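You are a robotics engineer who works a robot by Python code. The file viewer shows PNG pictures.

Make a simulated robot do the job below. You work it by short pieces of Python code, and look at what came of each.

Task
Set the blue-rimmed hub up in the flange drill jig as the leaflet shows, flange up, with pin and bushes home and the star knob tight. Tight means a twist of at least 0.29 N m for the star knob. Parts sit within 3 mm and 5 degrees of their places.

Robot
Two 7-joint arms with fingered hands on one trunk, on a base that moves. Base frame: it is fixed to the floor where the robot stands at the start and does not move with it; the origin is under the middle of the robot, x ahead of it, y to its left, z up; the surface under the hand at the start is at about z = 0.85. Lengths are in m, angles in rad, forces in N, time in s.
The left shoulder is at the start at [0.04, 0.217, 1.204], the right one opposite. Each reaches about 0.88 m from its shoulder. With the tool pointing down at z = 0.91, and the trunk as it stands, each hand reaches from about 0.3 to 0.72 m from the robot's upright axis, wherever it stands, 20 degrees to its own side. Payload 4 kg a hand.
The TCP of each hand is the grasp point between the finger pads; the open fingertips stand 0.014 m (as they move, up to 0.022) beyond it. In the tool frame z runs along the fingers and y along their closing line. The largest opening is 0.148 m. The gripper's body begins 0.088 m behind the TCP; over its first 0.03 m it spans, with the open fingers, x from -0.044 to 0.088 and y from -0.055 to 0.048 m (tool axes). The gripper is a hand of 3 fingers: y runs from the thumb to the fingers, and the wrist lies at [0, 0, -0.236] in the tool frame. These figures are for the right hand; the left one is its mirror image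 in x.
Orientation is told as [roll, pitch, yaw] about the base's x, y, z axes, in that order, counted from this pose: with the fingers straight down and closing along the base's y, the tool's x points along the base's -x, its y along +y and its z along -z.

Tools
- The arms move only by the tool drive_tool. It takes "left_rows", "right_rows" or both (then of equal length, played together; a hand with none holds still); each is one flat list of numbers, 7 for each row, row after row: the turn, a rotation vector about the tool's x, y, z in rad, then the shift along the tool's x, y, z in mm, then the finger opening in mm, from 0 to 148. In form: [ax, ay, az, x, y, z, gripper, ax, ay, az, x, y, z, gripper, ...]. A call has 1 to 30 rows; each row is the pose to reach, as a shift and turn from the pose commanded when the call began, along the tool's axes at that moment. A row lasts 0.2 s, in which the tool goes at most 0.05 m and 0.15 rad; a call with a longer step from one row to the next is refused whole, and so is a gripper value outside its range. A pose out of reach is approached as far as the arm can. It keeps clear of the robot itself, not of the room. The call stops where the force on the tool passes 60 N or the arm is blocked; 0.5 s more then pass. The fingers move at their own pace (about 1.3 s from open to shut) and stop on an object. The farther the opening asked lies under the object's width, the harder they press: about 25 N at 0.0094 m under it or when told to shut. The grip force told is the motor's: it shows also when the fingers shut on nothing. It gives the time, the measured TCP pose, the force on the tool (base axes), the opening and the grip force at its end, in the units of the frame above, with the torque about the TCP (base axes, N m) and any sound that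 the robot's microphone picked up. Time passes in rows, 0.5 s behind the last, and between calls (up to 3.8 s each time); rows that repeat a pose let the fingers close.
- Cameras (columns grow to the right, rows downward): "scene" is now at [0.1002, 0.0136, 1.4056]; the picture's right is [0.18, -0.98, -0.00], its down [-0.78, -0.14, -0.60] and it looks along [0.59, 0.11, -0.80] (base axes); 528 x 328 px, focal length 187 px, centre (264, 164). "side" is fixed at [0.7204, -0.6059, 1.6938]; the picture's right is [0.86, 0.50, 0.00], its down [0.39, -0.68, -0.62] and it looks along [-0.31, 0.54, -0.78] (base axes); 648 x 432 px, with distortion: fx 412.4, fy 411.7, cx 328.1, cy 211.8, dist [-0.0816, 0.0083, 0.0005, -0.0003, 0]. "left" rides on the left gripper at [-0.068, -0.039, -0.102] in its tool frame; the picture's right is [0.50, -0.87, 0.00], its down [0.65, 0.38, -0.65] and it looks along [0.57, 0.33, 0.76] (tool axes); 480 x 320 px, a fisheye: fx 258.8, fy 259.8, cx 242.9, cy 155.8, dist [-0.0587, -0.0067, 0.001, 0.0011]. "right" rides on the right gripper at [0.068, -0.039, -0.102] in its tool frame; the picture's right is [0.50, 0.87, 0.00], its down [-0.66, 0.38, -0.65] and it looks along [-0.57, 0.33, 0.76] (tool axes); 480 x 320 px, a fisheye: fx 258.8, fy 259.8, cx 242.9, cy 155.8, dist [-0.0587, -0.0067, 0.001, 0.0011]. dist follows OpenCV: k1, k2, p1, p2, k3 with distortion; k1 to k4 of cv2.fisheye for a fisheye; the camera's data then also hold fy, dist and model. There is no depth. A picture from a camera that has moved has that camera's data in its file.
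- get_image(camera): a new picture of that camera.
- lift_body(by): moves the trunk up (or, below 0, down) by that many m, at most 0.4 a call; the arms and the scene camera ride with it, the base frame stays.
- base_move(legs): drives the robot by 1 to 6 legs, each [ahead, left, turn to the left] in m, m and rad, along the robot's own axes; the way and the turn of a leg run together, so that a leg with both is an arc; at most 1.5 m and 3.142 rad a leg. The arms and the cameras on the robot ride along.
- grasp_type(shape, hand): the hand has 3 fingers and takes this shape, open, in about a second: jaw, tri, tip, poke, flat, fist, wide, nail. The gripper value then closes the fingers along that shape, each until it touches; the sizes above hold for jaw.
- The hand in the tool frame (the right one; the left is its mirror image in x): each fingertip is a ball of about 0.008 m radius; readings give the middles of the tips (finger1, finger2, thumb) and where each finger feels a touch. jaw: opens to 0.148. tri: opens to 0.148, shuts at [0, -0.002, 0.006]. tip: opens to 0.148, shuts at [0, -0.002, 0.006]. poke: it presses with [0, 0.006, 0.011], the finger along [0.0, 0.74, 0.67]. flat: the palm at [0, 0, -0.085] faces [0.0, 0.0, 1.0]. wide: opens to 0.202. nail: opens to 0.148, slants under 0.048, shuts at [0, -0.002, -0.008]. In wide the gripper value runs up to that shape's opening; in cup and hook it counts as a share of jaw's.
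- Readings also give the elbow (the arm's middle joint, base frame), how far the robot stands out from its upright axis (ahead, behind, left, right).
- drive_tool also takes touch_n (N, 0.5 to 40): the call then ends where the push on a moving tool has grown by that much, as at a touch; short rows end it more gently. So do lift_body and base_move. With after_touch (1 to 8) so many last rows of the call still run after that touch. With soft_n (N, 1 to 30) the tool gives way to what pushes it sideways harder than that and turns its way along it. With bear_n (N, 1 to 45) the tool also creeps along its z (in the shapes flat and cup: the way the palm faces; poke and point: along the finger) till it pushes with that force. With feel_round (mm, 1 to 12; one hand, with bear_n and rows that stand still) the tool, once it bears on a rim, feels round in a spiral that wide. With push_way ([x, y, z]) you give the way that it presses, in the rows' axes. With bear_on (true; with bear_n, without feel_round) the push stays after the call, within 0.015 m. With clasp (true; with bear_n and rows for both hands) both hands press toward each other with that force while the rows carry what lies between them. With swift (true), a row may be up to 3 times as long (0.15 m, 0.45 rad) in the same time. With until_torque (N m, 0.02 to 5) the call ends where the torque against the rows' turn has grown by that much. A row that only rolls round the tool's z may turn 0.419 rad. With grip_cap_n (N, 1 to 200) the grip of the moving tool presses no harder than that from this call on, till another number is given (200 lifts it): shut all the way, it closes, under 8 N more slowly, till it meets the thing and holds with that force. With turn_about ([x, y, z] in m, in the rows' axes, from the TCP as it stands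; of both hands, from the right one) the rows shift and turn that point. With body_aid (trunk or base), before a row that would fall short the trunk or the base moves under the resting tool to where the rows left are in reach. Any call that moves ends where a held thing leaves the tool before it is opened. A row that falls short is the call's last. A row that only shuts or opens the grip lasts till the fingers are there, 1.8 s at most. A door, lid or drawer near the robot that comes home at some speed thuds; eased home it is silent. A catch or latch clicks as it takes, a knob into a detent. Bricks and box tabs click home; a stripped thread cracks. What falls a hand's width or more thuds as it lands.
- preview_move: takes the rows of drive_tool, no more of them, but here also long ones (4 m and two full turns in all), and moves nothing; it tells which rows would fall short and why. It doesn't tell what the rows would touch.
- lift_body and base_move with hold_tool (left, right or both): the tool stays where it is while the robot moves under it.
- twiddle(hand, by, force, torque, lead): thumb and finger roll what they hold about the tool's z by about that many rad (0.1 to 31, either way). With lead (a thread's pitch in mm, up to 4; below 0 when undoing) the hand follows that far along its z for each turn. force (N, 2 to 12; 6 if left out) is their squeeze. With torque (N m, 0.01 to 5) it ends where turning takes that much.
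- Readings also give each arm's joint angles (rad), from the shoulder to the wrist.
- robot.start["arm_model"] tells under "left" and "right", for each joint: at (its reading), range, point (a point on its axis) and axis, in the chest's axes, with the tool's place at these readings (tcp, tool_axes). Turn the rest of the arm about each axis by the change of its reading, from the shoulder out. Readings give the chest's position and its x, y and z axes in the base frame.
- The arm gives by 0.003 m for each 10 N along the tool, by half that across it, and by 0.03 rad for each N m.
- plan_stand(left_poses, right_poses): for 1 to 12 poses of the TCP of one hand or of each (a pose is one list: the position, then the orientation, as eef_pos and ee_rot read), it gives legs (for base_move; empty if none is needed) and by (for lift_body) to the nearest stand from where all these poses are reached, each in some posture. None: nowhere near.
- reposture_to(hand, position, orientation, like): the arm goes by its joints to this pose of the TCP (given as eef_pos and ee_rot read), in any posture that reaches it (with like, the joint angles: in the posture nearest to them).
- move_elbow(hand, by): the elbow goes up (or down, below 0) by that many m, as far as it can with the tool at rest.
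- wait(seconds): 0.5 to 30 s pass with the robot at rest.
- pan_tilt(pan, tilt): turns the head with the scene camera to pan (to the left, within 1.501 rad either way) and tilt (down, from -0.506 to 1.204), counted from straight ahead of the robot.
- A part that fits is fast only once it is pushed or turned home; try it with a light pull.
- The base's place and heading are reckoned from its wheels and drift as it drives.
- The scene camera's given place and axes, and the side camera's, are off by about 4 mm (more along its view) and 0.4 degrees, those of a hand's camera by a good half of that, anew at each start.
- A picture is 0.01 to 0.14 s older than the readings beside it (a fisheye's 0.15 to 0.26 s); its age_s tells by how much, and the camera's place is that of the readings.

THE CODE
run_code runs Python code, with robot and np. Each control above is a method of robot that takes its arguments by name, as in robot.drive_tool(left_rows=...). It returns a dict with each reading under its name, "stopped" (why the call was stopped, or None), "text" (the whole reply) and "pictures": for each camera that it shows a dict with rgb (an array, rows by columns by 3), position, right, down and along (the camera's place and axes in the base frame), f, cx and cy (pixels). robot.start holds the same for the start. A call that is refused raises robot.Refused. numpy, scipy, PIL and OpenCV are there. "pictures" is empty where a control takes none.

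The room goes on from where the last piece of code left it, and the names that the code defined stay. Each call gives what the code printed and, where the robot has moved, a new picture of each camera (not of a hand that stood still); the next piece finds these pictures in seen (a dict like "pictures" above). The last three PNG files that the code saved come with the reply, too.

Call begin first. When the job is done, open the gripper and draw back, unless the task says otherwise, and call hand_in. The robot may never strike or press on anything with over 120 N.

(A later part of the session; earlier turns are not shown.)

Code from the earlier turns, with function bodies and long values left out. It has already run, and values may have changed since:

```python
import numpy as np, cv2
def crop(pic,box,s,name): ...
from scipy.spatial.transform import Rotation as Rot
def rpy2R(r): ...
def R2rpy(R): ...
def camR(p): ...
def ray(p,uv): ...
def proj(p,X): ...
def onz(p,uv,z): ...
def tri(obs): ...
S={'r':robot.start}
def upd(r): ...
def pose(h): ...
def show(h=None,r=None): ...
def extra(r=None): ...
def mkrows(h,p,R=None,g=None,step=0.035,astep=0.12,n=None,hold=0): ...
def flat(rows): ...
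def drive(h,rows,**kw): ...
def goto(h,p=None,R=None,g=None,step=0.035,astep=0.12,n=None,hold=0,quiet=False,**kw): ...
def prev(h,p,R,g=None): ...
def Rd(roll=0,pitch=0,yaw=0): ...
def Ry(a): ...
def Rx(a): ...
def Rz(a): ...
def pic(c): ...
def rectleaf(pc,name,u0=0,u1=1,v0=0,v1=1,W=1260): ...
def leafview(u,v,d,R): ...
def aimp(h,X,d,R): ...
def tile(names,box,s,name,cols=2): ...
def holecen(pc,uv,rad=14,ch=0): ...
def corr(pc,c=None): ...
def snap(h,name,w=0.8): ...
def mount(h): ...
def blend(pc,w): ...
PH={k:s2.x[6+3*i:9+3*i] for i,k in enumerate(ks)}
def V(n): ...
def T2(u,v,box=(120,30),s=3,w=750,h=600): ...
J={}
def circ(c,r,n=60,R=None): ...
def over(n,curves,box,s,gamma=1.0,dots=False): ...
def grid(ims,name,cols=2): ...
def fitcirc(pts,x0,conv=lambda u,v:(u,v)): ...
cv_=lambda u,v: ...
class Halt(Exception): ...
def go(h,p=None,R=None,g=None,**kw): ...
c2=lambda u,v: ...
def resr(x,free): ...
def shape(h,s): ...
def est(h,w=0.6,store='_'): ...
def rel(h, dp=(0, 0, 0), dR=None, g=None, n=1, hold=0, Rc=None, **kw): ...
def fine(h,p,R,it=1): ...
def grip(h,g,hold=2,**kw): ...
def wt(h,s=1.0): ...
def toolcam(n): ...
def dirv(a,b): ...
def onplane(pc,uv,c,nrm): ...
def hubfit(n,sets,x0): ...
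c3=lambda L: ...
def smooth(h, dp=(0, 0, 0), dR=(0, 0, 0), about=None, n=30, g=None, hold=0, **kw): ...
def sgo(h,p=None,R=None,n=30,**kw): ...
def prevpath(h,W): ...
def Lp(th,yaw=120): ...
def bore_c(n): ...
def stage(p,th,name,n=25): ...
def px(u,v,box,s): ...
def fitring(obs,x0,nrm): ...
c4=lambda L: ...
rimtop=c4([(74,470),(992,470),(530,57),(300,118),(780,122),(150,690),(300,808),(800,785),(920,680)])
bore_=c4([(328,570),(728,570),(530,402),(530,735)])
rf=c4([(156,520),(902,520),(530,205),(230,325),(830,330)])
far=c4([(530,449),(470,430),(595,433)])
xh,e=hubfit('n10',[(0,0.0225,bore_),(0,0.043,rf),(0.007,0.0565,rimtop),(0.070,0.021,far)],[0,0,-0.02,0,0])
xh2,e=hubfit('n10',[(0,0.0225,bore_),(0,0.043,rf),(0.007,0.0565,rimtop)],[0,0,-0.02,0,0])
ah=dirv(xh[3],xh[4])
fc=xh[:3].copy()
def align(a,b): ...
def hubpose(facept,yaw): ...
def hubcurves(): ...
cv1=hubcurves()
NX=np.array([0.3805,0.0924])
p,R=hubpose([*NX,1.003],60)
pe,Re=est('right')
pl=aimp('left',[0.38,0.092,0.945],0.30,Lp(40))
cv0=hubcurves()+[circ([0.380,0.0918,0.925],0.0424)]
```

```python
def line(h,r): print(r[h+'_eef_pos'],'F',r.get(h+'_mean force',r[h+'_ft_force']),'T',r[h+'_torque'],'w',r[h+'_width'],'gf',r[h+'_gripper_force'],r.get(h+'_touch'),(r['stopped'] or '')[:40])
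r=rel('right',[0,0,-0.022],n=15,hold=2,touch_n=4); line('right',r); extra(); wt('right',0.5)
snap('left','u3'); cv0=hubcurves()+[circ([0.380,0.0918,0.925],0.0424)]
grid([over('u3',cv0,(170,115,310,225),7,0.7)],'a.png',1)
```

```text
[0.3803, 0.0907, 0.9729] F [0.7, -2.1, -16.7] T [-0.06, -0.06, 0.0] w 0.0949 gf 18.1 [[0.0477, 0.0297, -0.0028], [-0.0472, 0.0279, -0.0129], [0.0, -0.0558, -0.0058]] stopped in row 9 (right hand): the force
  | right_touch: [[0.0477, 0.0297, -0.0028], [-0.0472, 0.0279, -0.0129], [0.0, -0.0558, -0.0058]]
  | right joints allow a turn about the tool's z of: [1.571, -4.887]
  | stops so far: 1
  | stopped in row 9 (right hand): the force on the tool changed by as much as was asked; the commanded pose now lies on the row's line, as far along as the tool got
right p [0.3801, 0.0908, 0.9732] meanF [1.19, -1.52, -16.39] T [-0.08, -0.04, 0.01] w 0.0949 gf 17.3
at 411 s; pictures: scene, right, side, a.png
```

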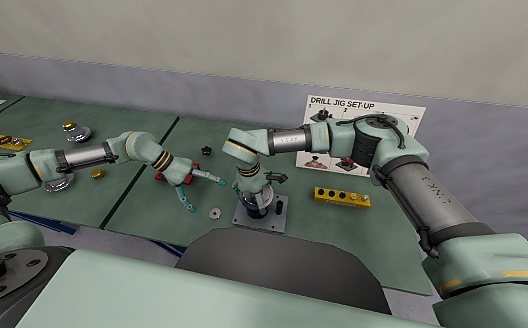

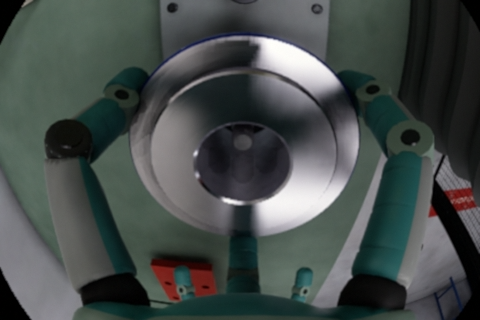

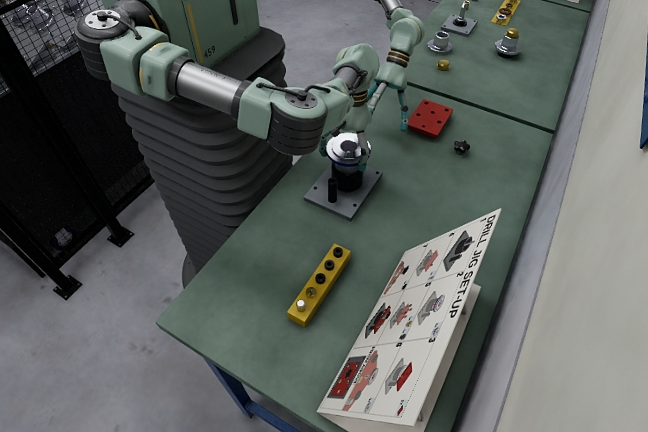

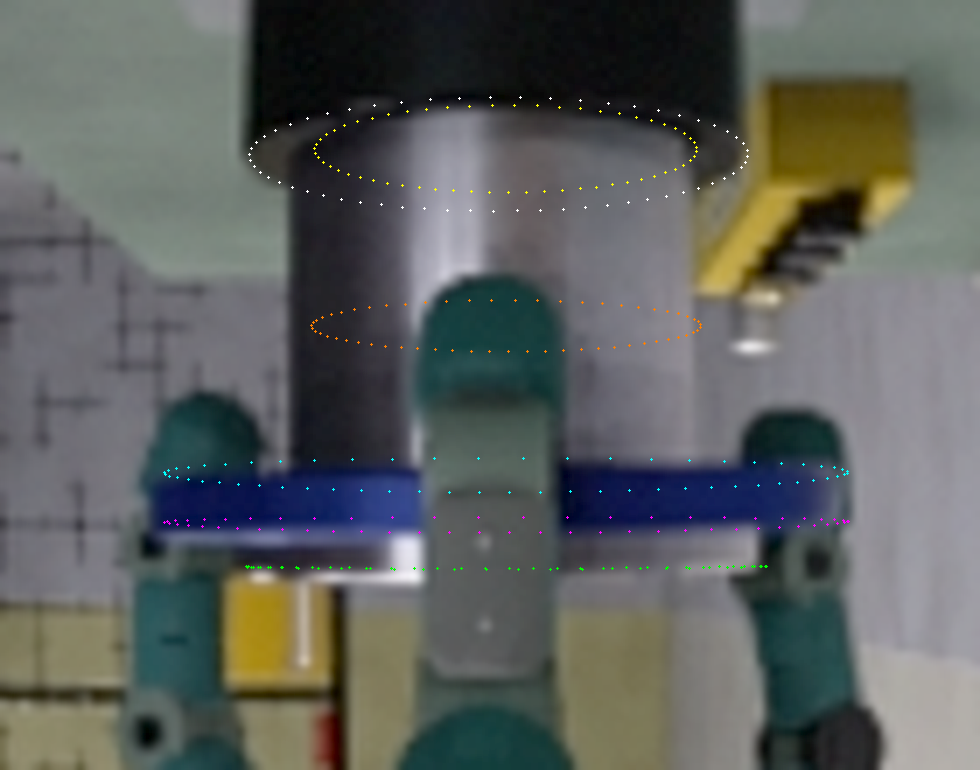

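```python
def insert(h,steps,dz,F0=0.,kl=0.5,fmax=6,zstop=None,verbose=True,lat_max=1.5):
    for i in range(steps):
        r=S['r']; F=np.array(r.get(h+'_mean force',r[h+'_ft_force']),float); F[2]-=F0
        if F[2]>fmax and i>0: return 'force'
        if zstop is not None and r[h+'_eef_pos'][2]<zstop: return 'depth'
        lat=np.clip(np.where(np.abs(F[:2])>0.4,F[:2],0)*kl,-lat_max,lat_max)/1000
        r=rel(h,[lat[0],lat[1],-dz],n=2,hold=3)
        if verbose: line(h,r)
        if r['stopped']: return 'stopped'
    return 'steps'
print(insert('right',8,0.002,F0=-17.5,kl=0.6,fmax=7))
```

```text
[0.3807, 0.0903, 0.9711] F [1.75, -1.19, -14.0] T [-0.01, 0.01, 0.0] w 0.0944 gf 16.8 [[0.0481, 0.0295, -0.0026], [-0.0487, 0.0281, -0.0111], [0.0001, -0.0566, -0.0047]] 
[0.3806, 0.0896, 0.9676] F [0.53, -0.71, -16.41] T [-0.06, -0.01, 0.01] w 0.0947 gf 18.0 [[0.0486, 0.0286, -0.0019], [-0.048, 0.0273, -0.012], [-0.0002, -0.0561, -0.0049]] 
[0.3828, 0.0889, 0.9645] F [0.13, 0.0, -17.63] T [-0.01, -0.02, -0.01] w 0.0948 gf 18.7 [[0.0478, 0.029, -0.0016], [-0.0483, 0.0284, -0.0123], [-0.0004, -0.0567, -0.0055]] 
[0.3821, 0.0904, 0.9638] F [0.16, 0.15, -17.59] T [-0.06, -0.02, 0.01] w 0.0948 gf 17.6 [[0.0478, 0.0296, -0.001], [-0.0476, 0.0275, -0.0117], [0.0002, -0.0563, -0.0054]] 
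[0.3812, 0.0906, 0.9624] F [0.45, -0.02, -17.71] T [-0.04, -0.01, -0.03] w 0.0947 gf 17.5 [[0.0482, 0.0284, -0.0018], [-0.0494, 0.0281, -0.0121], [0.0001, -0.0563, -0.0052]] 
[0.3814, 0.0897, 0.9595] F [0.12, -0.09, -17.36] T [-0.03, -0.03, -0.05] w 0.0947 gf 17.6 [[0.0484, 0.0295, -0.0018], [-0.048, 0.0277, -0.0114], [-0.0001, -0.0547, -0.0047]] 
[0.3817, 0.0896, 0.9597] F [-0.04, -0.21, -17.63] T [-0.01, -0.02, 0.0] w 0.0947 gf 17.5 [[0.0477, 0.0291, -0.0017], [-0.0482, 0.0285, -0.0116], [0.0003, -0.0555, -0.0055]] 
[0.3826, 0.0896, 0.9549] F [-0.21, -0.52, -17.6] T [-0.02, -0.02, -0.03] w 0.0947 gf 18.0 [[0.0485, 0.0292, -0.0021], [-0.0479, 0.0278, -0.0124], [-0.0004, -0.0562, -0.0055]] 
steps
at 420 s; pictures: scene, right, side
```

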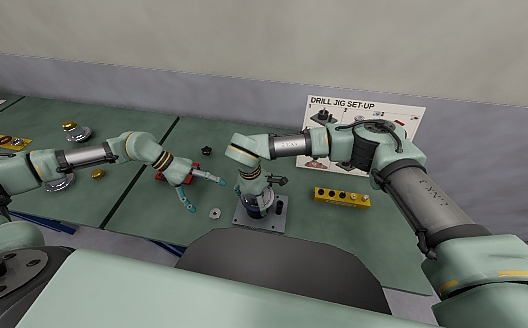

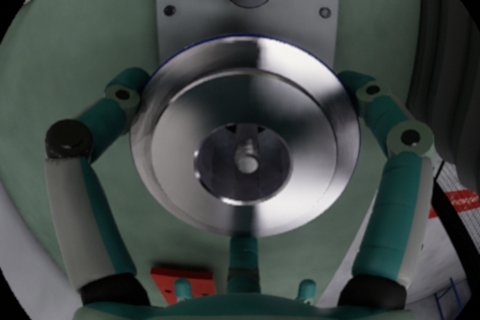

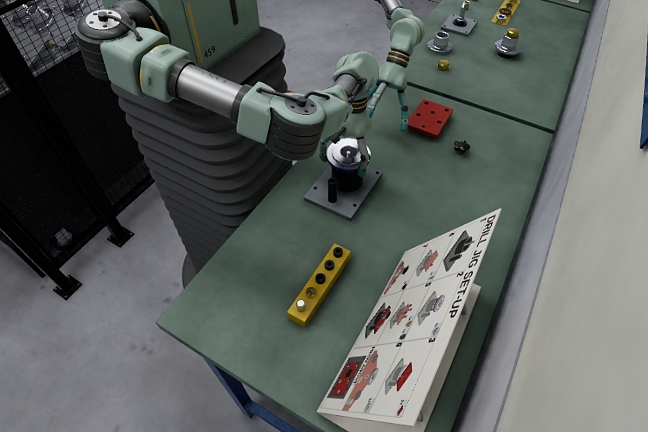

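```python
print(insert('right',20,0.003,F0=-17.5,kl=0.4,fmax=7,zstop=0.912))
snap('left','u4'); grid([over('u4',[circ([0.380,0.0918,0.925],0.0424)],(170,95,310,205),7,0.7)],'a.png',1)
```

```text
[0.382, 0.0894, 0.9532] F [-0.76, -0.36, -17.03] T [-0.02, -0.05, 0.0] w 0.0947 gf 18.2 [[0.0477, 0.0281, -0.0019], [-0.0472, 0.0285, -0.0126], [-0.0007, -0.0561, -0.0052]] 
[0.3825, 0.0904, 0.9497] F [-0.05, 0.12, -17.36] T [-0.02, 0.0, 0.0] w 0.0947 gf 17.8 [[0.0485, 0.0291, -0.0012], [-0.0485, 0.0283, -0.0123], [0.0008, -0.0546, -0.0047]] 
[0.383, 0.0896, 0.9468] F [-0.38, 0.23, -17.4] T [-0.01, 0.0, 0.01] w 0.0947 gf 17.6 [[0.0484, 0.0289, -0.0019], [-0.0476, 0.0278, -0.0133], [0.0012, -0.0549, -0.0041]] 
[0.3814, 0.09, 0.9441] F [0.0, -0.37, -17.62] T [-0.03, -0.04, -0.02] w 0.0947 gf 17.2 [[0.0483, 0.0295, -0.002], [-0.0486, 0.0276, -0.0118], [0.0003, -0.0552, -0.0043]] 
[0.3824, 0.0902, 0.9407] F [0.6, -1.95, -16.99] T [-0.07, -0.03, -0.02] w 0.0947 gf 18.3 [[0.0484, 0.029, -0.0027], [-0.0459, 0.0283, -0.0111], [0.0004, -0.0567, -0.0043]] 
[0.3823, 0.0897, 0.9395] F [0.34, 1.62, -13.28] T [0.02, -0.09, 0.0] w 0.0945 gf 17.3 [[0.0474, 0.0293, -0.0029], [-0.0457, 0.0277, -0.0067], [0.0001, -0.0552, -0.0047]] 
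[0.3828, 0.0896, 0.9385] F [0.8, 2.04, -8.31] T [0.14, -0.04, 0.01] w 0.0948 gf 18.1 [[0.0483, 0.0281, -0.0031], [-0.0439, 0.0265, -0.0031], [-0.0002, -0.0551, -0.0047]] 
force
at 429 s; pictures: scene, right, side, a.png
```

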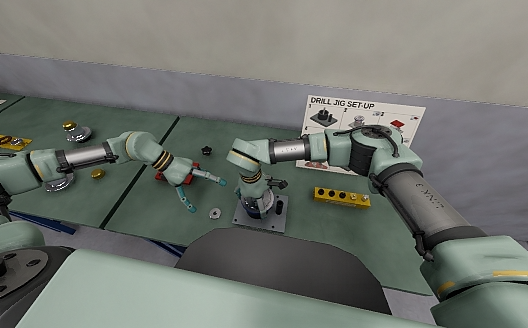

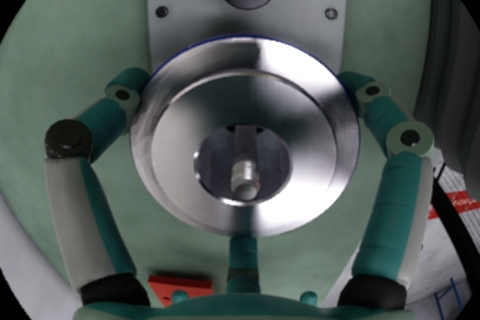

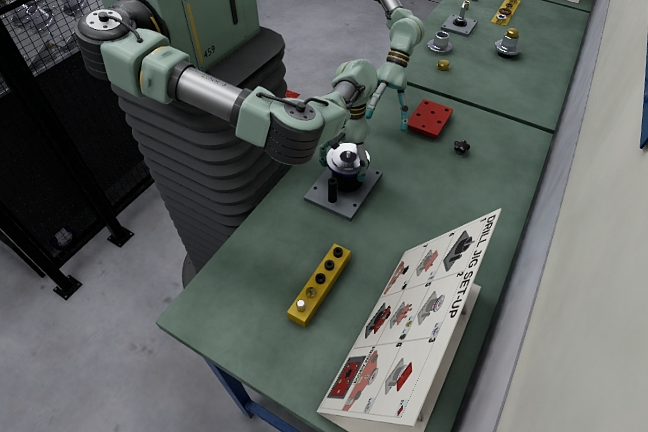

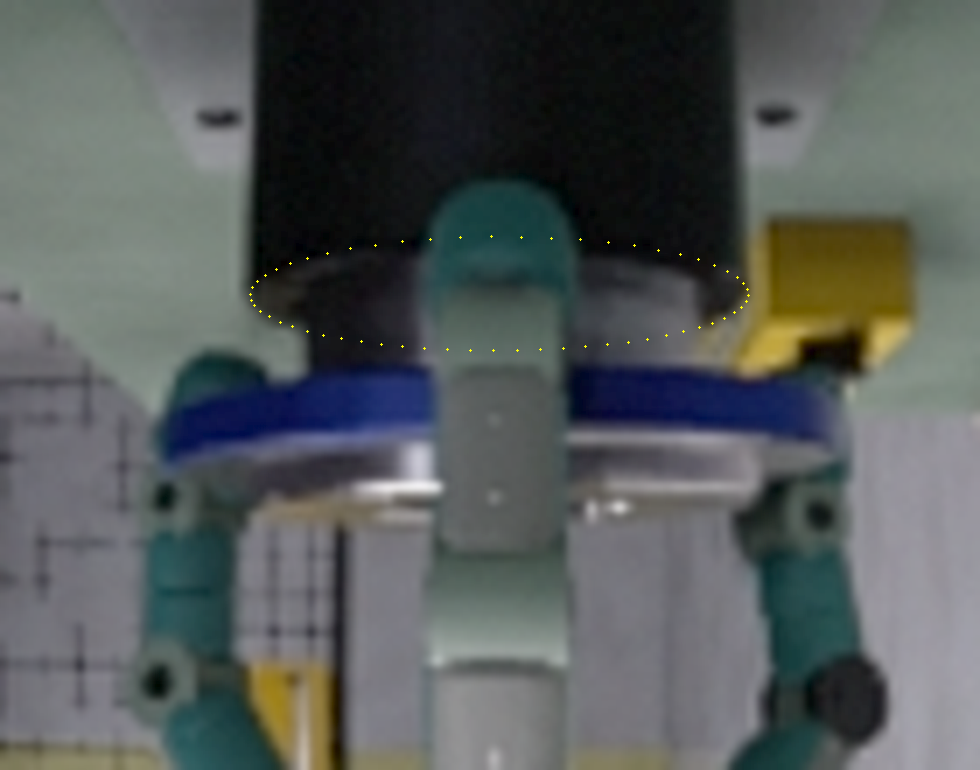

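```python
r=rel('right',[0,0,0.002],n=2,hold=2); line('right',r)
for g in (92,96,100):
    r=rel('right',g=g,hold=3); line('right',r); print(r['right_fingertips'])
print(insert('right',10,0.002,F0=-17.5,kl=0.4,fmax=8,zstop=0.912))
snap('left','u5'); grid([over('u5',[circ([0.380,0.0918,0.925],0.0424)],(170,95,310,205),7,0.7)],'a.png',1)
```

```text
[0.3829, 0.0895, 0.9387] F [-0.87, 1.45, -10.95] T [0.1, -0.09, 0.01] w 0.0948 gf 17.3 [[0.0479, 0.0288, -0.0018], [-0.0448, 0.0264, -0.0047], [-0.0001, -0.0553, -0.0044]] 
[0.382, 0.0893, 0.9388] F [0.36, 1.38, -14.9] T [-0.09, -0.07, -0.04] w 0.0971 gf 13.4 [[0.0479, 0.0291, -0.0018], [-0.0473, 0.0279, -0.0064], [0.0001, -0.0553, -0.0044]] 
[[0.0496, 0.0315, 0.0064], [-0.0435, 0.0262, 0.0062], [0.0006, -0.0594, 0.0053]]
[0.382, 0.0889, 0.9354] F [0.27, 2.32, -9.48] T [-0.58, -0.13, -0.01] w 0.0989 gf 10.4 [[0.0467, 0.0306, 0.0042], [-0.0493, 0.0288, -0.0087], [0.0002, -0.0536, 0.002]] 
[[0.0508, 0.032, 0.0062], [-0.0474, 0.0279, 0.0063], [0.0002, -0.0585, 0.0064]]
[0.3815, 0.0898, 0.9323] F [0.78, 2.81, -9.0] T [-0.39, 0.04, 0.08] w 0.1038 gf 12.2 [[0.0474, 0.0302, 0.0066], [-0.0492, 0.0308, -0.0009], [0.0004, -0.0543, 0.0044]] 
[[0.0522, 0.0324, 0.0061], [-0.0526, 0.0315, 0.0055], [0.0002, -0.0585, 0.0064]]
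[0.382, 0.0896, 0.9327] F [0.66, 0.63, -7.06] T [-0.41, -0.02, 0.12] w 0.1045 gf 12.2 [[0.047, 0.0307, 0.0063], [-0.0511, 0.0294, -0.0005], [-0.0006, -0.0527, 0.005]] 
force
at 438 s; pictures: scene, right, side, a.png
```

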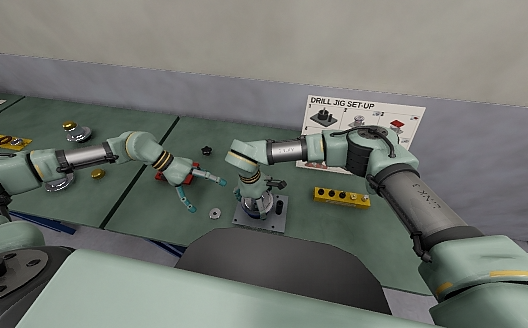

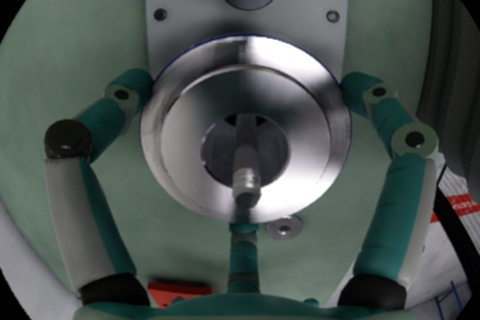

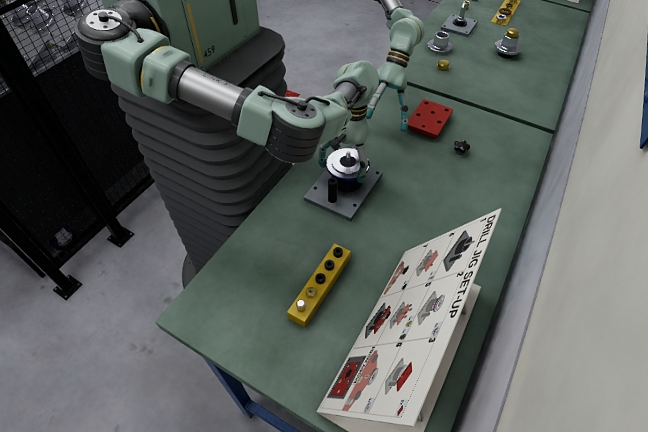

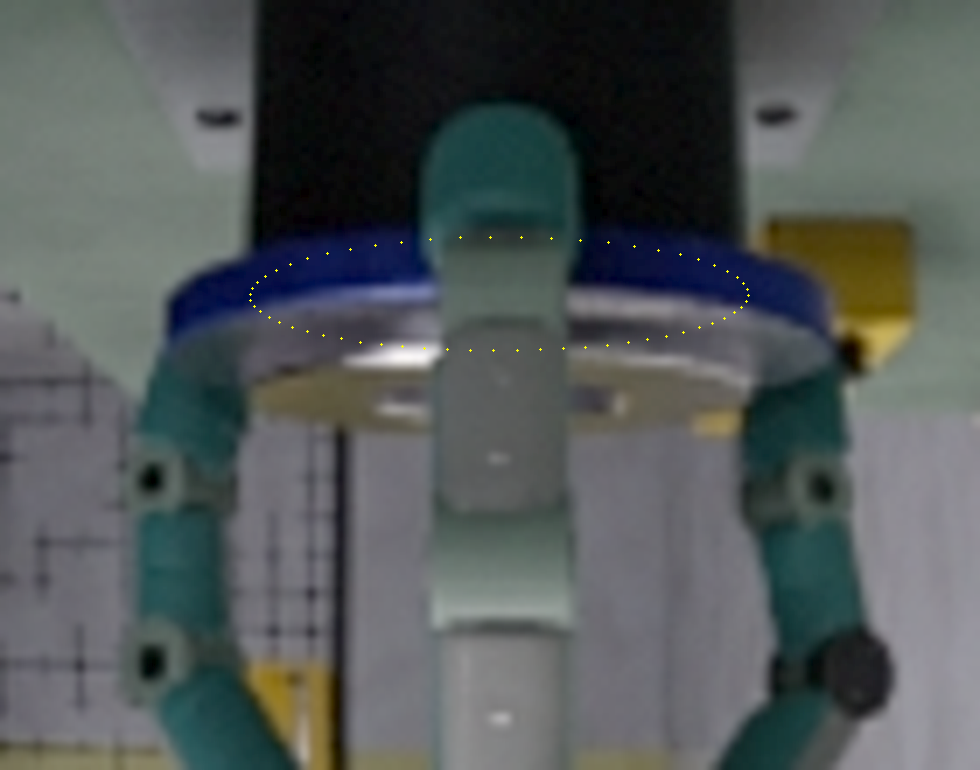

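```python
r=rel('right',[0,0,-0.003],n=2,hold=2); line('right',r)
for g in (108,118,138):
    r=rel('right',g=g,hold=2); line('right',r)
rel('right',[0,0,0.07],n=4,touch_n=5); show('right'); 
go('right',aimp('right',[0.38,0.092,0.94],0.24,Rd(yaw=60)),Rd(yaw=60),g=148)
snap('left','u6'); snap('right','u7',0)
c=[0.380,0.0918]
cv=[circ([*c,0.925],0.0565),circ([*c,0.933],0.0565),circ([*c,0.940],0.043),circ([*c,0.940],0.022),circ(J['post'],0.011,20)]
grid([over('u6',cv,(170,95,310,195),6,0.7),over('u7',cv,(170,100,310,200),6,0.7)],'a.png',2)
```

```text
[0.3825, 0.0898, 0.9311] F [1.9, -1.03, -1.92] T [-0.52, -0.02, 0.04] w 0.1045 gf 12.2 [[0.0462, 0.0311, 0.0063], [-0.0499, 0.0297, -0.0002], [0.0002, -0.0536, 0.0035]] 
[0.3823, 0.0905, 0.9319] F [0.94, -0.6, -0.3] T [-0.01, 0.03, -0.03] w 0.1093 gf 0.0 [[0.0464, 0.0304, 0.0048], [-0.0498, 0.0297, 0.001], [-0.0005, -0.0542, 0.0047]] 
[0.3827, 0.0906, 0.9319] F [-0.33, -0.14, 0.17] T [0.0, 0.02, 0.02] w 0.1183 gf 0.1 None 
[0.3828, 0.0906, 0.9319] F [-0.02, -0.03, -0.37] T [-0.01, 0.03, 0.0] w 0.1391 gf 0.1 None 
right p [0.3832, 0.0887, 1.0003] rpy [-0.063, 0.095, 1.042] F [1.1, -0.5, -0.9] T [-0.01, -0.01, 0.01] w 0.1391 gf 0.0 q [1.445, -0.065, -1.719, 1.677, -2.309, 1.892, 1.679]
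at 448 s; pictures: scene, right, side, a.png
```

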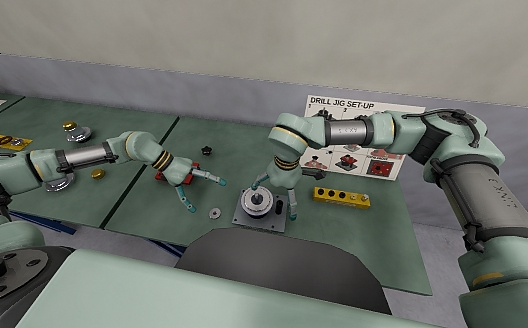

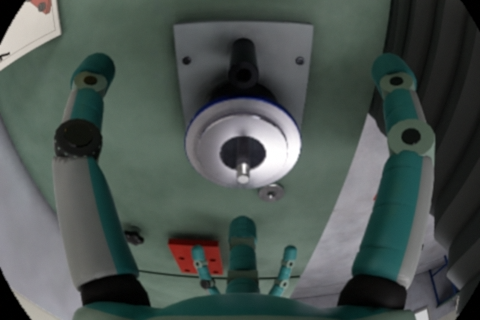

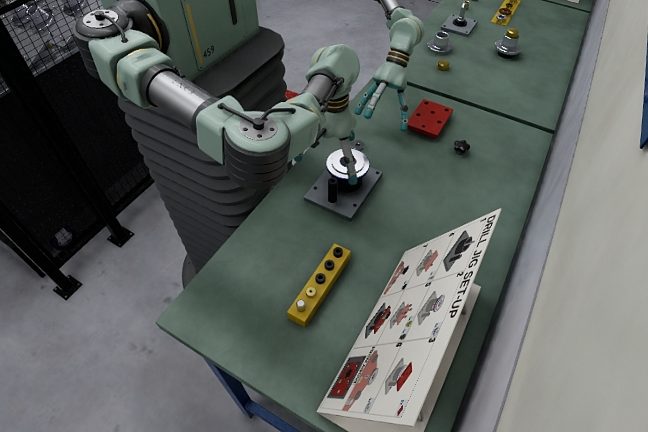

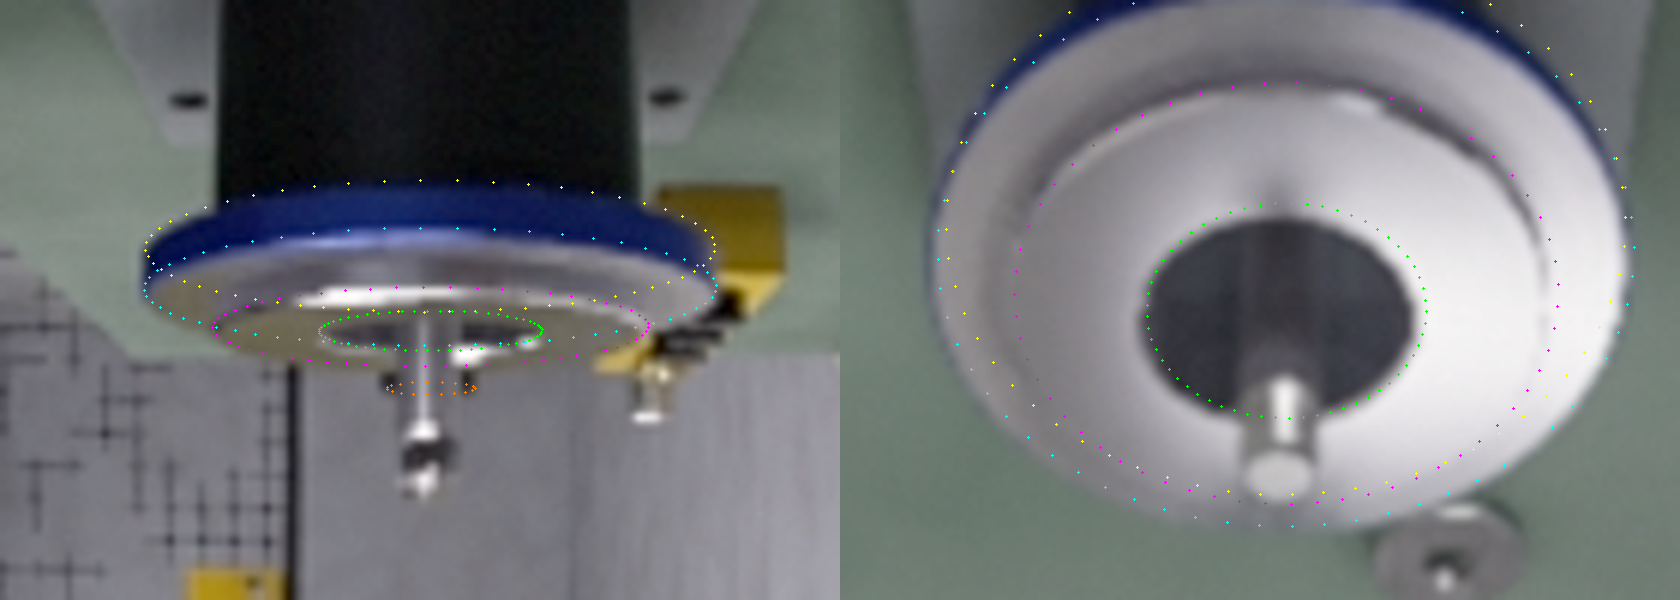

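```python
go('right',[0.42,-0.16,1.08],Rd(yaw=60))
go('left',[0.45,0.38,1.03],Lp(0)); print(S['r']['left_elbow'])
cp=lambda u,v:T2(u,v,(120,70),3,750,540)
C_={'PA':[('plate1',474,110),('plate2',1372,240),('plate3',490,939),('plate4',1025,959)],'PB':[('plate1',592,330),('plate2',1190,429),('plate3',203,948),('plate4',824,772)],
'D':[('plate1',86,302),('plate2',893,14),('plate4',1414,794)],'E':[('plate1',256,456),('plate2',796,287),('plate3',105,561)]}
for k,L in C_.items(): print(k,tri([(V(n),cp(u,v)) for n,u,v in L]))
def rect(x0,x1,y0,y1,z,n=25):
    t=np.linspace(0,1,n)[:,None]; c=np.array([[x0,y0,z],[x1,y0,z],[x1,y1,z],[x0,y1,z],[x0,y0,z]])
    return np.concatenate([c[i]+t*(c[i+1]-c[i]) for i in range(4)])
cv=[rect(0.428,0.532,0.383,0.533,0.8795),rect(0.428,0.532,0.383,0.533,0.8645),rect(0.438,0.522,0.393,0.523,0.853)]
grid([over('q0',cv,(160,75,310,195),6,0.5),over('plate6',cv,(160,80,330,200),6,0.5)],'a.png',2)
```

```text
[0.2141, 0.5358, 1.2913]
PA (array([0.5347, 0.3845, 0.8783]), [1.8, 1.2, 1.4, 1.1])
PB (array([0.4307, 0.3824, 0.8787]), [1.4, 0.8, 1.0, 0.8])
D (array([0.5311, 0.5352, 0.8765]), [1.7, 1.7, 1.0])
E (array([0.4268, 0.5326, 0.8781]), [1.9, 0.6, 1.3])
at 451 s; pictures: scene, right, left, side
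```

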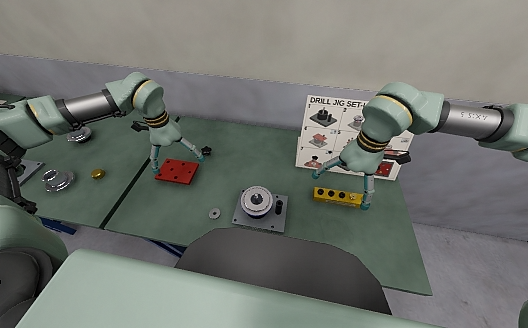

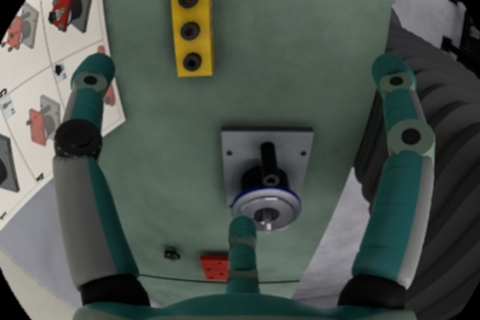

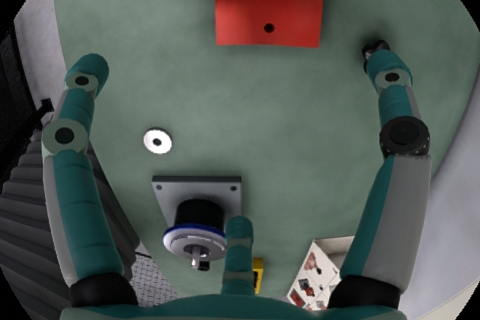

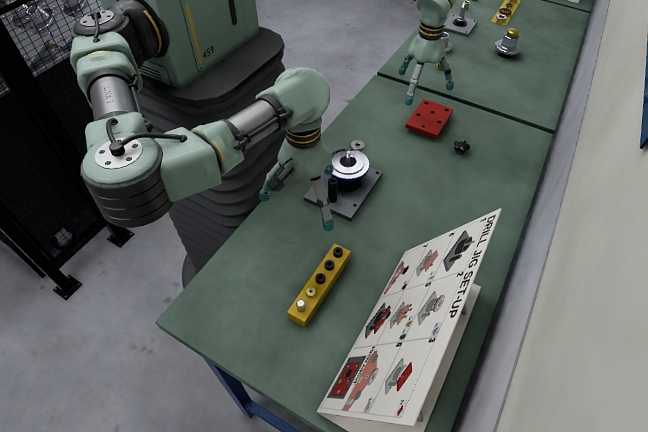

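View /workdir/runs/start0/a.png

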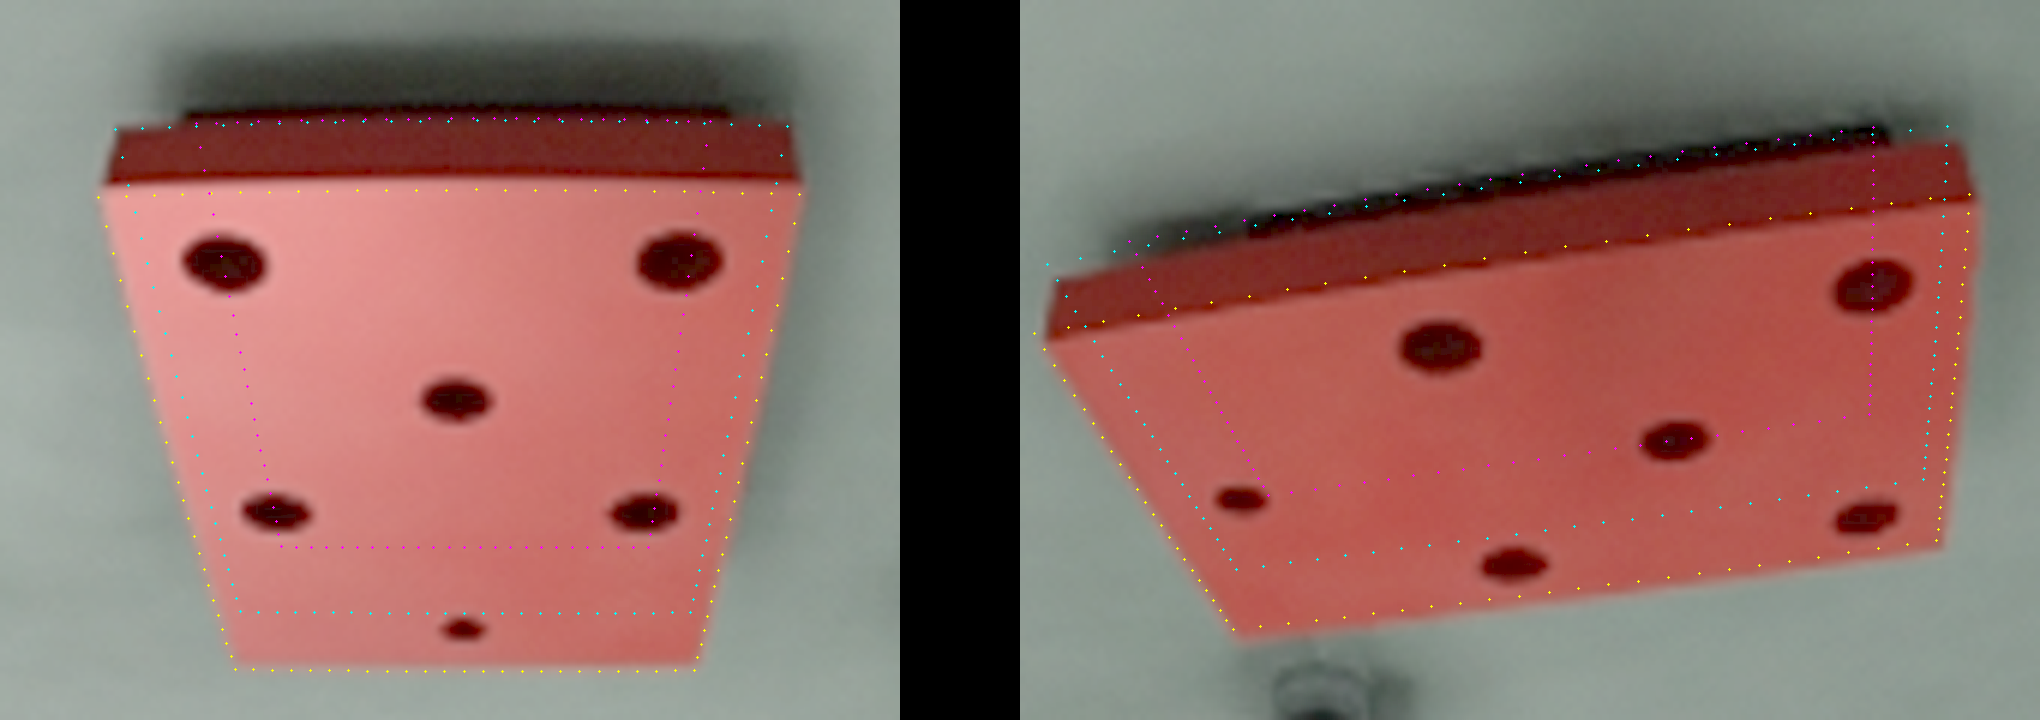

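```python
RP=Rx(4.4)@Rd(yaw=180); PX=np.array([0.480,0.4725])
go('left',[*PX,0.95],RP,g=148); fine('left',[*PX,0.905],RP,it=2); snap('left','v0',0)
r=rel('left',[0,0,-0.025],n=5,touch_n=3); line('left',r)
r=rel('left',[0,0,-0.016],n=16,touch_n=2); line('left',r); pe,Re=est('left',store='v1'); print(pe,[pe+Re@np.array(t) for t in S['r']['left_fingertips']])
cv=[rect(0.428,0.532,0.384,0.534,0.8795)]+[circ(PH[k],0.007,16) for k in 'ABDE']+[circ(PH['C'],0.0065,16)]
grid([over('v0',cv,(60,0,420,240),3,0.8),over('v1',cv,(60,0,420,240),3,0.8)],'b.png',1)
```

```text
left fine err mm [ 0.6205 -0.0377  0.7767] deg [0.0429 0.0829 0.1576]
[0.4779, 0.4741, 0.8798] F [-0.1, -0.4, 0.7] T [0.02, -0.01, 0.0] w 0.1473 gf 0.0 None 
[0.4796, 0.4733, 0.8659] F [-0.6, 1.1, 1.7] T [-0.09, -0.08, 0.03] w 0.1475 gf 0.0 [[-0.0709, 0.0406, 0.0133], [0.0709, 0.0412, 0.0125], None] stopped in row 16 (left hand): the force
[0.4794 0.4723 0.866 ] [array([0.4085, 0.4317, 0.8567]), array([0.5511, 0.432 , 0.857 ]), array([0.4794, 0.5546, 0.8662])]
at 464 s; pictures: scene, left, side, b.png
```

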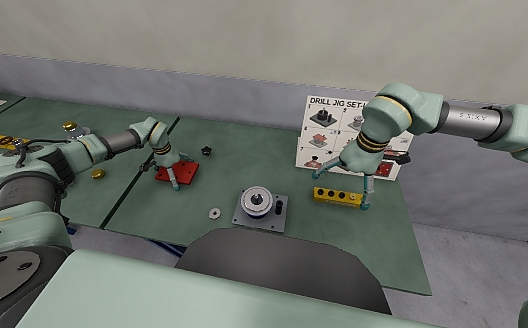

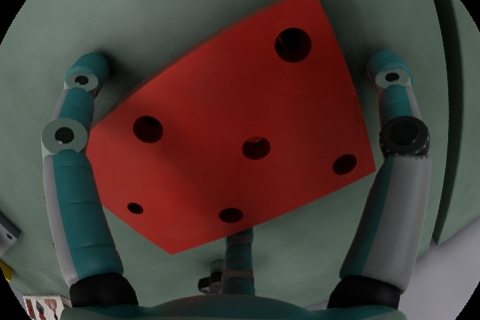

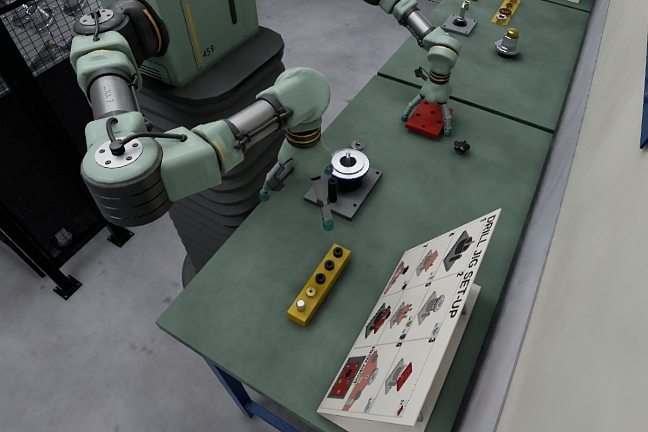

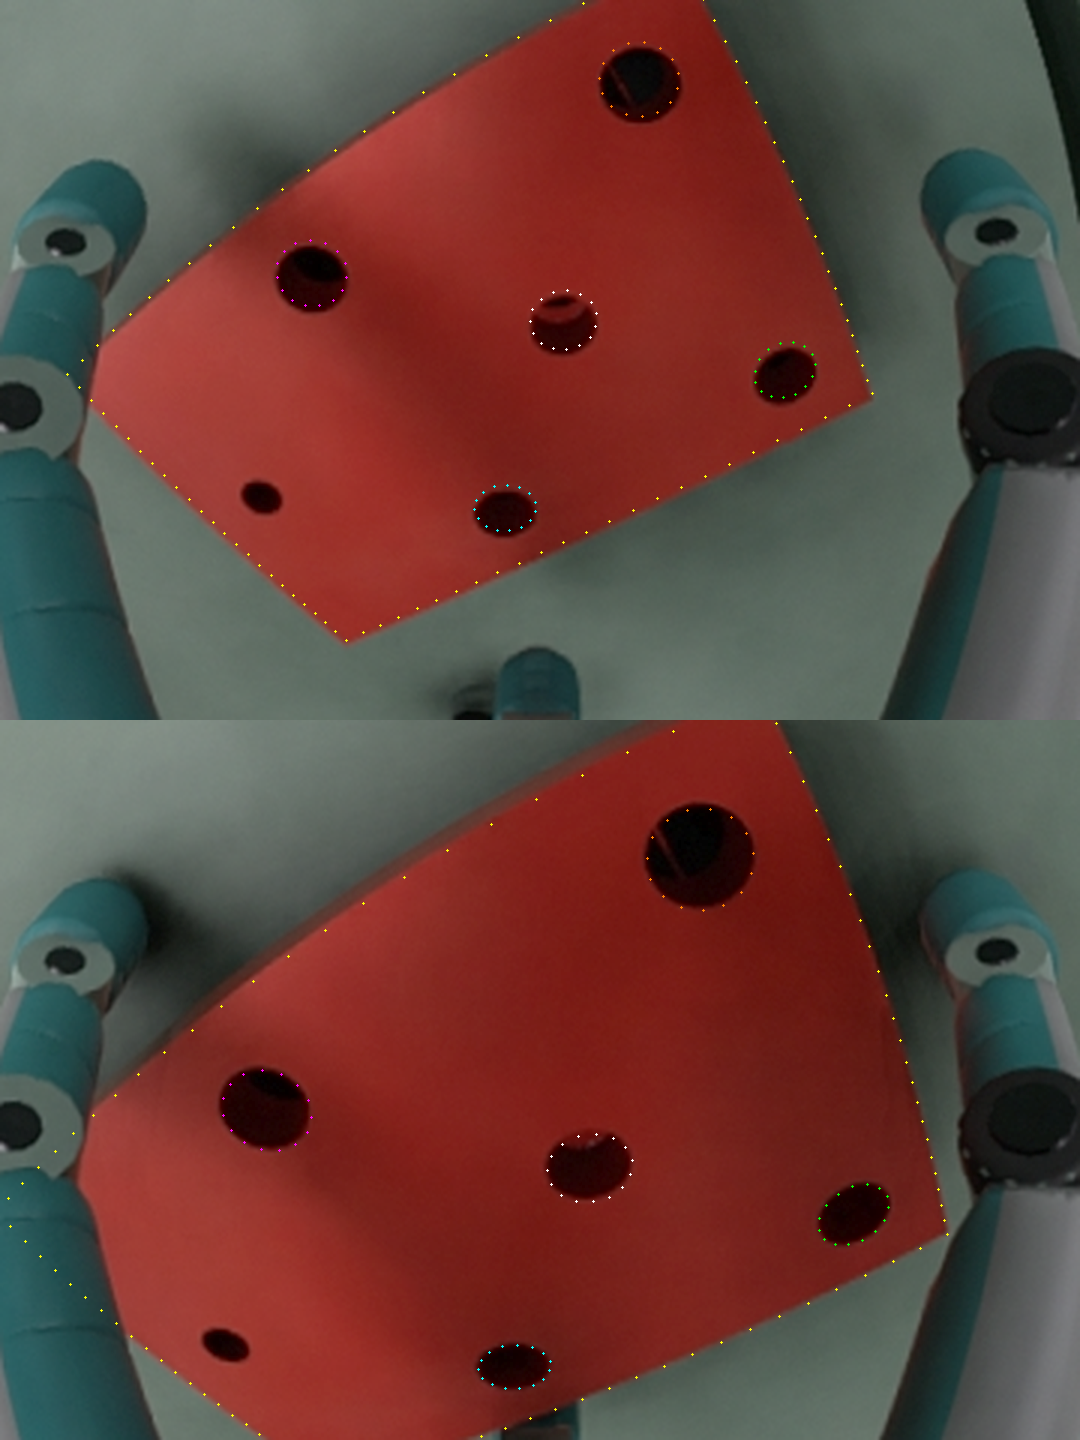

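```python
rel('left',[0,0,0.036],n=3); go('left',[0.480,0.46,0.902],Rd(yaw=180),g=40,hold=4)
r=rel('left',[0,0,-0.016],n=16,touch_n=2); line('left',r); pe,Re=est('left',store='v2'); print(pe,[pe+Re@np.array(t) for t in S['r']['left_fingertips']], S['r']['left_mean force'])
rel('left',[0,0,0.012],n=2); go('left',[*PX,0.905],RP,g=148,hold=4)
```

```text
[0.4812, 0.4595, 0.8932] F [-0.1, 0.4, 0.5] T [0.0, 0.03, 0.0] w 0.0403 gf 0.1 [[-0.0237, 0.0145, 0.0154], None, None] stopped in row 12 (left hand): the force
[0.4803 0.4586 0.8932] [array([0.4569, 0.4451, 0.8869]), array([0.5038, 0.4445, 0.8874]), array([0.4806, 0.4869, 0.8873])] [0.06, -0.52, 1.47]
at 472 s; pictures: scene, left, side
```

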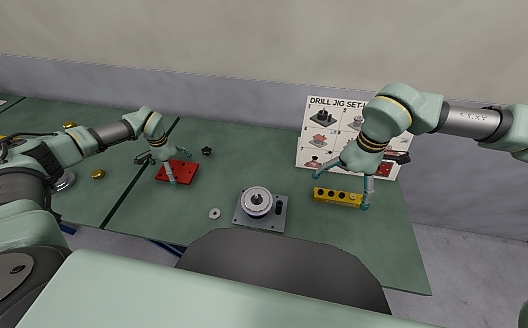

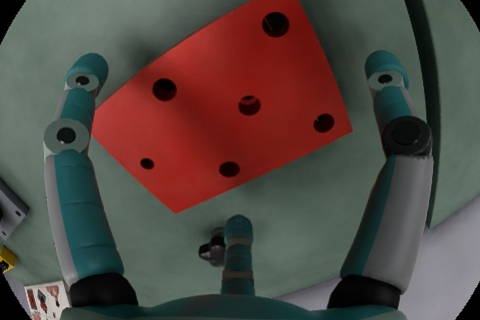

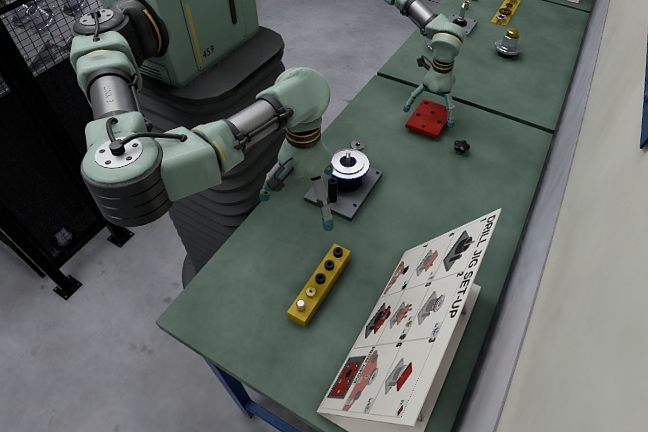

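```python
RP=Rx(5.5)@Rd(yaw=180)
fine('left',[*PX,0.895],RP); pe,Re=est('left')
r=rel('left',np.array([*PX,0.870])-pe,n=6,touch_n=3); line('left',r); pe,Re=est('left'); print(pe)
grip('left',128); grip('left',118); grip('left',104); snap('left','v3')
smooth('left',[0,0,0.010],n=15); wt('left'); print(S['r'].get('left_touch')); snap('left','v4')
tile(['v3','v4'],(60,0,420,270),2,'a.png')
```

```text
left fine err mm [-2.2426  0.5393 -0.4378] deg [-0.0428 -0.1687 -0.1865]
[0.4804, 0.4727, 0.8691] F [0.5, 0.9, 1.1] T [0.01, 0.02, 0.02] w 0.147 gf 0.0 None 
[0.4806 0.4718 0.8693]
left p [0.4805, 0.4726, 0.8693] rpy [-0.096, 0.003, 3.139] F [-0.3, 0.2, -0.4] T [0.0, 0.03, -0.04] w 0.1273 gf 0.1 q [1.002, 1.019, -1.405, 1.361, -2.314, 1.454, 1.545]
  tips [[-0.0638, 0.0365, 0.0047], [0.0631, 0.0367, 0.0056], [0.0002, -0.0716, 0.0058]]
  | left_mean force: [-0.02, 0.05, 0.05]
  | right_mean force: [0.04, -0.16, -0.12]
  | left joints allow a turn about the tool's z of: [4.712, -1.745]
  | stops so far: 1
left p [0.4804, 0.473, 0.8692] rpy [-0.098, 0.003, 3.139] F [-1.1, 1.1, 0.0] T [-0.01, 0.0, -0.06] w 0.119 gf 2.7 q [1.004, 1.019, -1.407, 1.361, -2.316, 1.454, 1.546]
  tips [[-0.0579, 0.0328, 0.0063], [0.0585, 0.0332, 0.0064], [0.0, -0.0691, 0.0054]]
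  | left_mean force: [-0.12, 0.57, 0.26]
  | left_touch: [[-0.0519, 0.0337, 0.0027], [0.0521, 0.0332, 0.0024], [-0.0004, -0.0616, 0.0006]]
  | right_mean force: [-0.05, -0.05, -0.06]
  | left joints allow a turn about the tool's z of: [4.712, -1.745]
  | stops so far: 1
left p [0.4804, 0.473, 0.8688] rpy [-0.101, 0.002, 3.139] F [-0.3, -0.6, 0.8] T [0.16, -0.01, 0.01] w 0.1124 gf 21.9 q [1.004, 1.019, -1.408, 1.367, -2.321, 1.456, 1.552]
  tips [[-0.0562, 0.0318, 0.006], [0.054, 0.0305, 0.006], [0.0001, -0.0624, 0.0068]]
  | left_mean force: [-0.39, 0.5, -0.27]
  | left_touch: [[-0.0519, 0.0306, 0.0009], [0.0517, 0.0312, 0.0016], [-0.0002, -0.0596, -0.0006]]
  | right_mean force: [0.04, 0.0, 0.03]
  | left joints allow a turn about the tool's z of: [4.712, -1.571]
  | stops so far: 1
left p [0.4813, 0.4729, 0.8791] meanF [0.26, -0.05, -5.92] T [0.07, -0.01, -0.02] w 0.1126 gf 22.5
[[-0.0512, 0.0323, 0.001], [0.0519, 0.0331, 0.0011], [0.0001, -0.0572, 0.0002]]
at 489 s; pictures: scene, left, side, a.png
```

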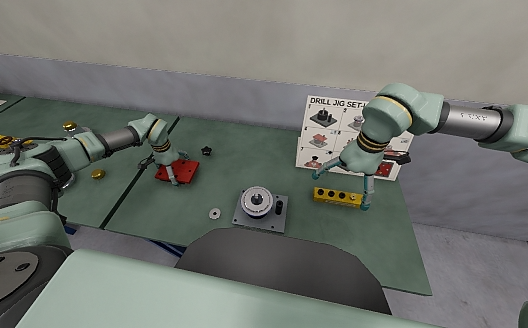

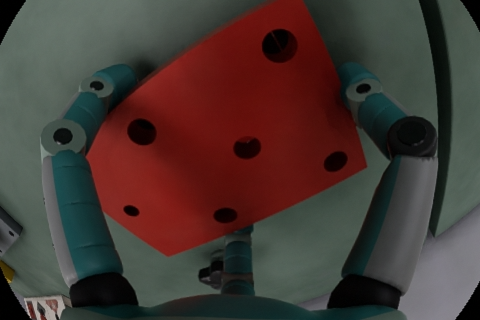

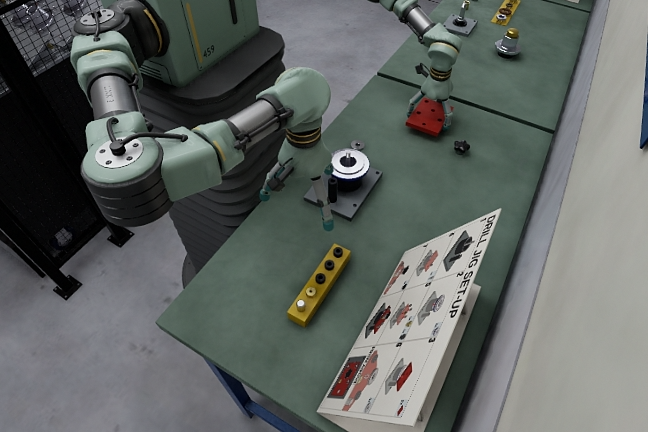

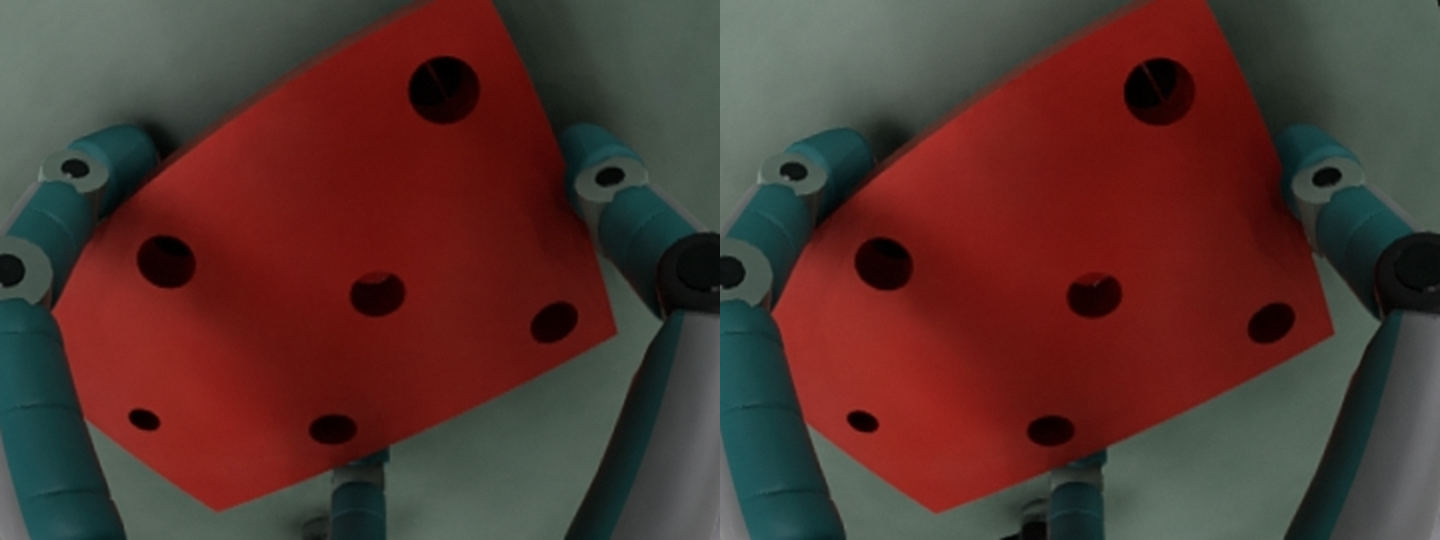

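```python
smooth('left',[0,0,0.04],n=15,touch_n=5); line('left',S['r'])
smooth('left',[0,0,0.11],n=20); 
sgo('left',[0.44,0.20,1.04],RP,n=25); wt('left'); show('left')
RV=Rx(48)@Rd(yaw=60)
pr=aimp('right',[0.44,0.20,1.02],0.36,RV); print(pr); go('right',[0.44,-0.12,1.06],RV); go('right',pr,RV); print(S['r']['right_elbow']); snap('right','v5'); snap('left','v6',0)
grid([over('v5',[],(160,110,330,200),8,0.7)],'a.png',1)
```

```text
[0.4812, 0.4731, 0.9204] F [-0.2, 0.7, -4.6] T [0.13, -0.03, 0.02] w 0.1125 gf 23.0 [[-0.0513, 0.034, 0.0011], [0.0524, 0.0331, 0.0016], [-0.0006, -0.0567, 0.0016]] 
left p [0.44, 0.1996, 1.0395] meanF [-0.13, 0.11, -5.79] T [0.11, -0.01, 0.0] w 0.1132 gf 23.9
left p [0.44, 0.1996, 1.0395] rpy [-0.097, 0.002, 3.14] F [0.1, -0.3, -5.3] T [0.11, -0.01, 0.0] w 0.1132 gf 23.9 q [1.332, 0.723, -1.424, 2.028, -2.512, 2.14, 2.112]
[ 0.4405 -0.0337  1.0169]
[0.2872, -0.4434, 1.1827]
at 509 s; pictures: scene, right, left, side, a.png
```

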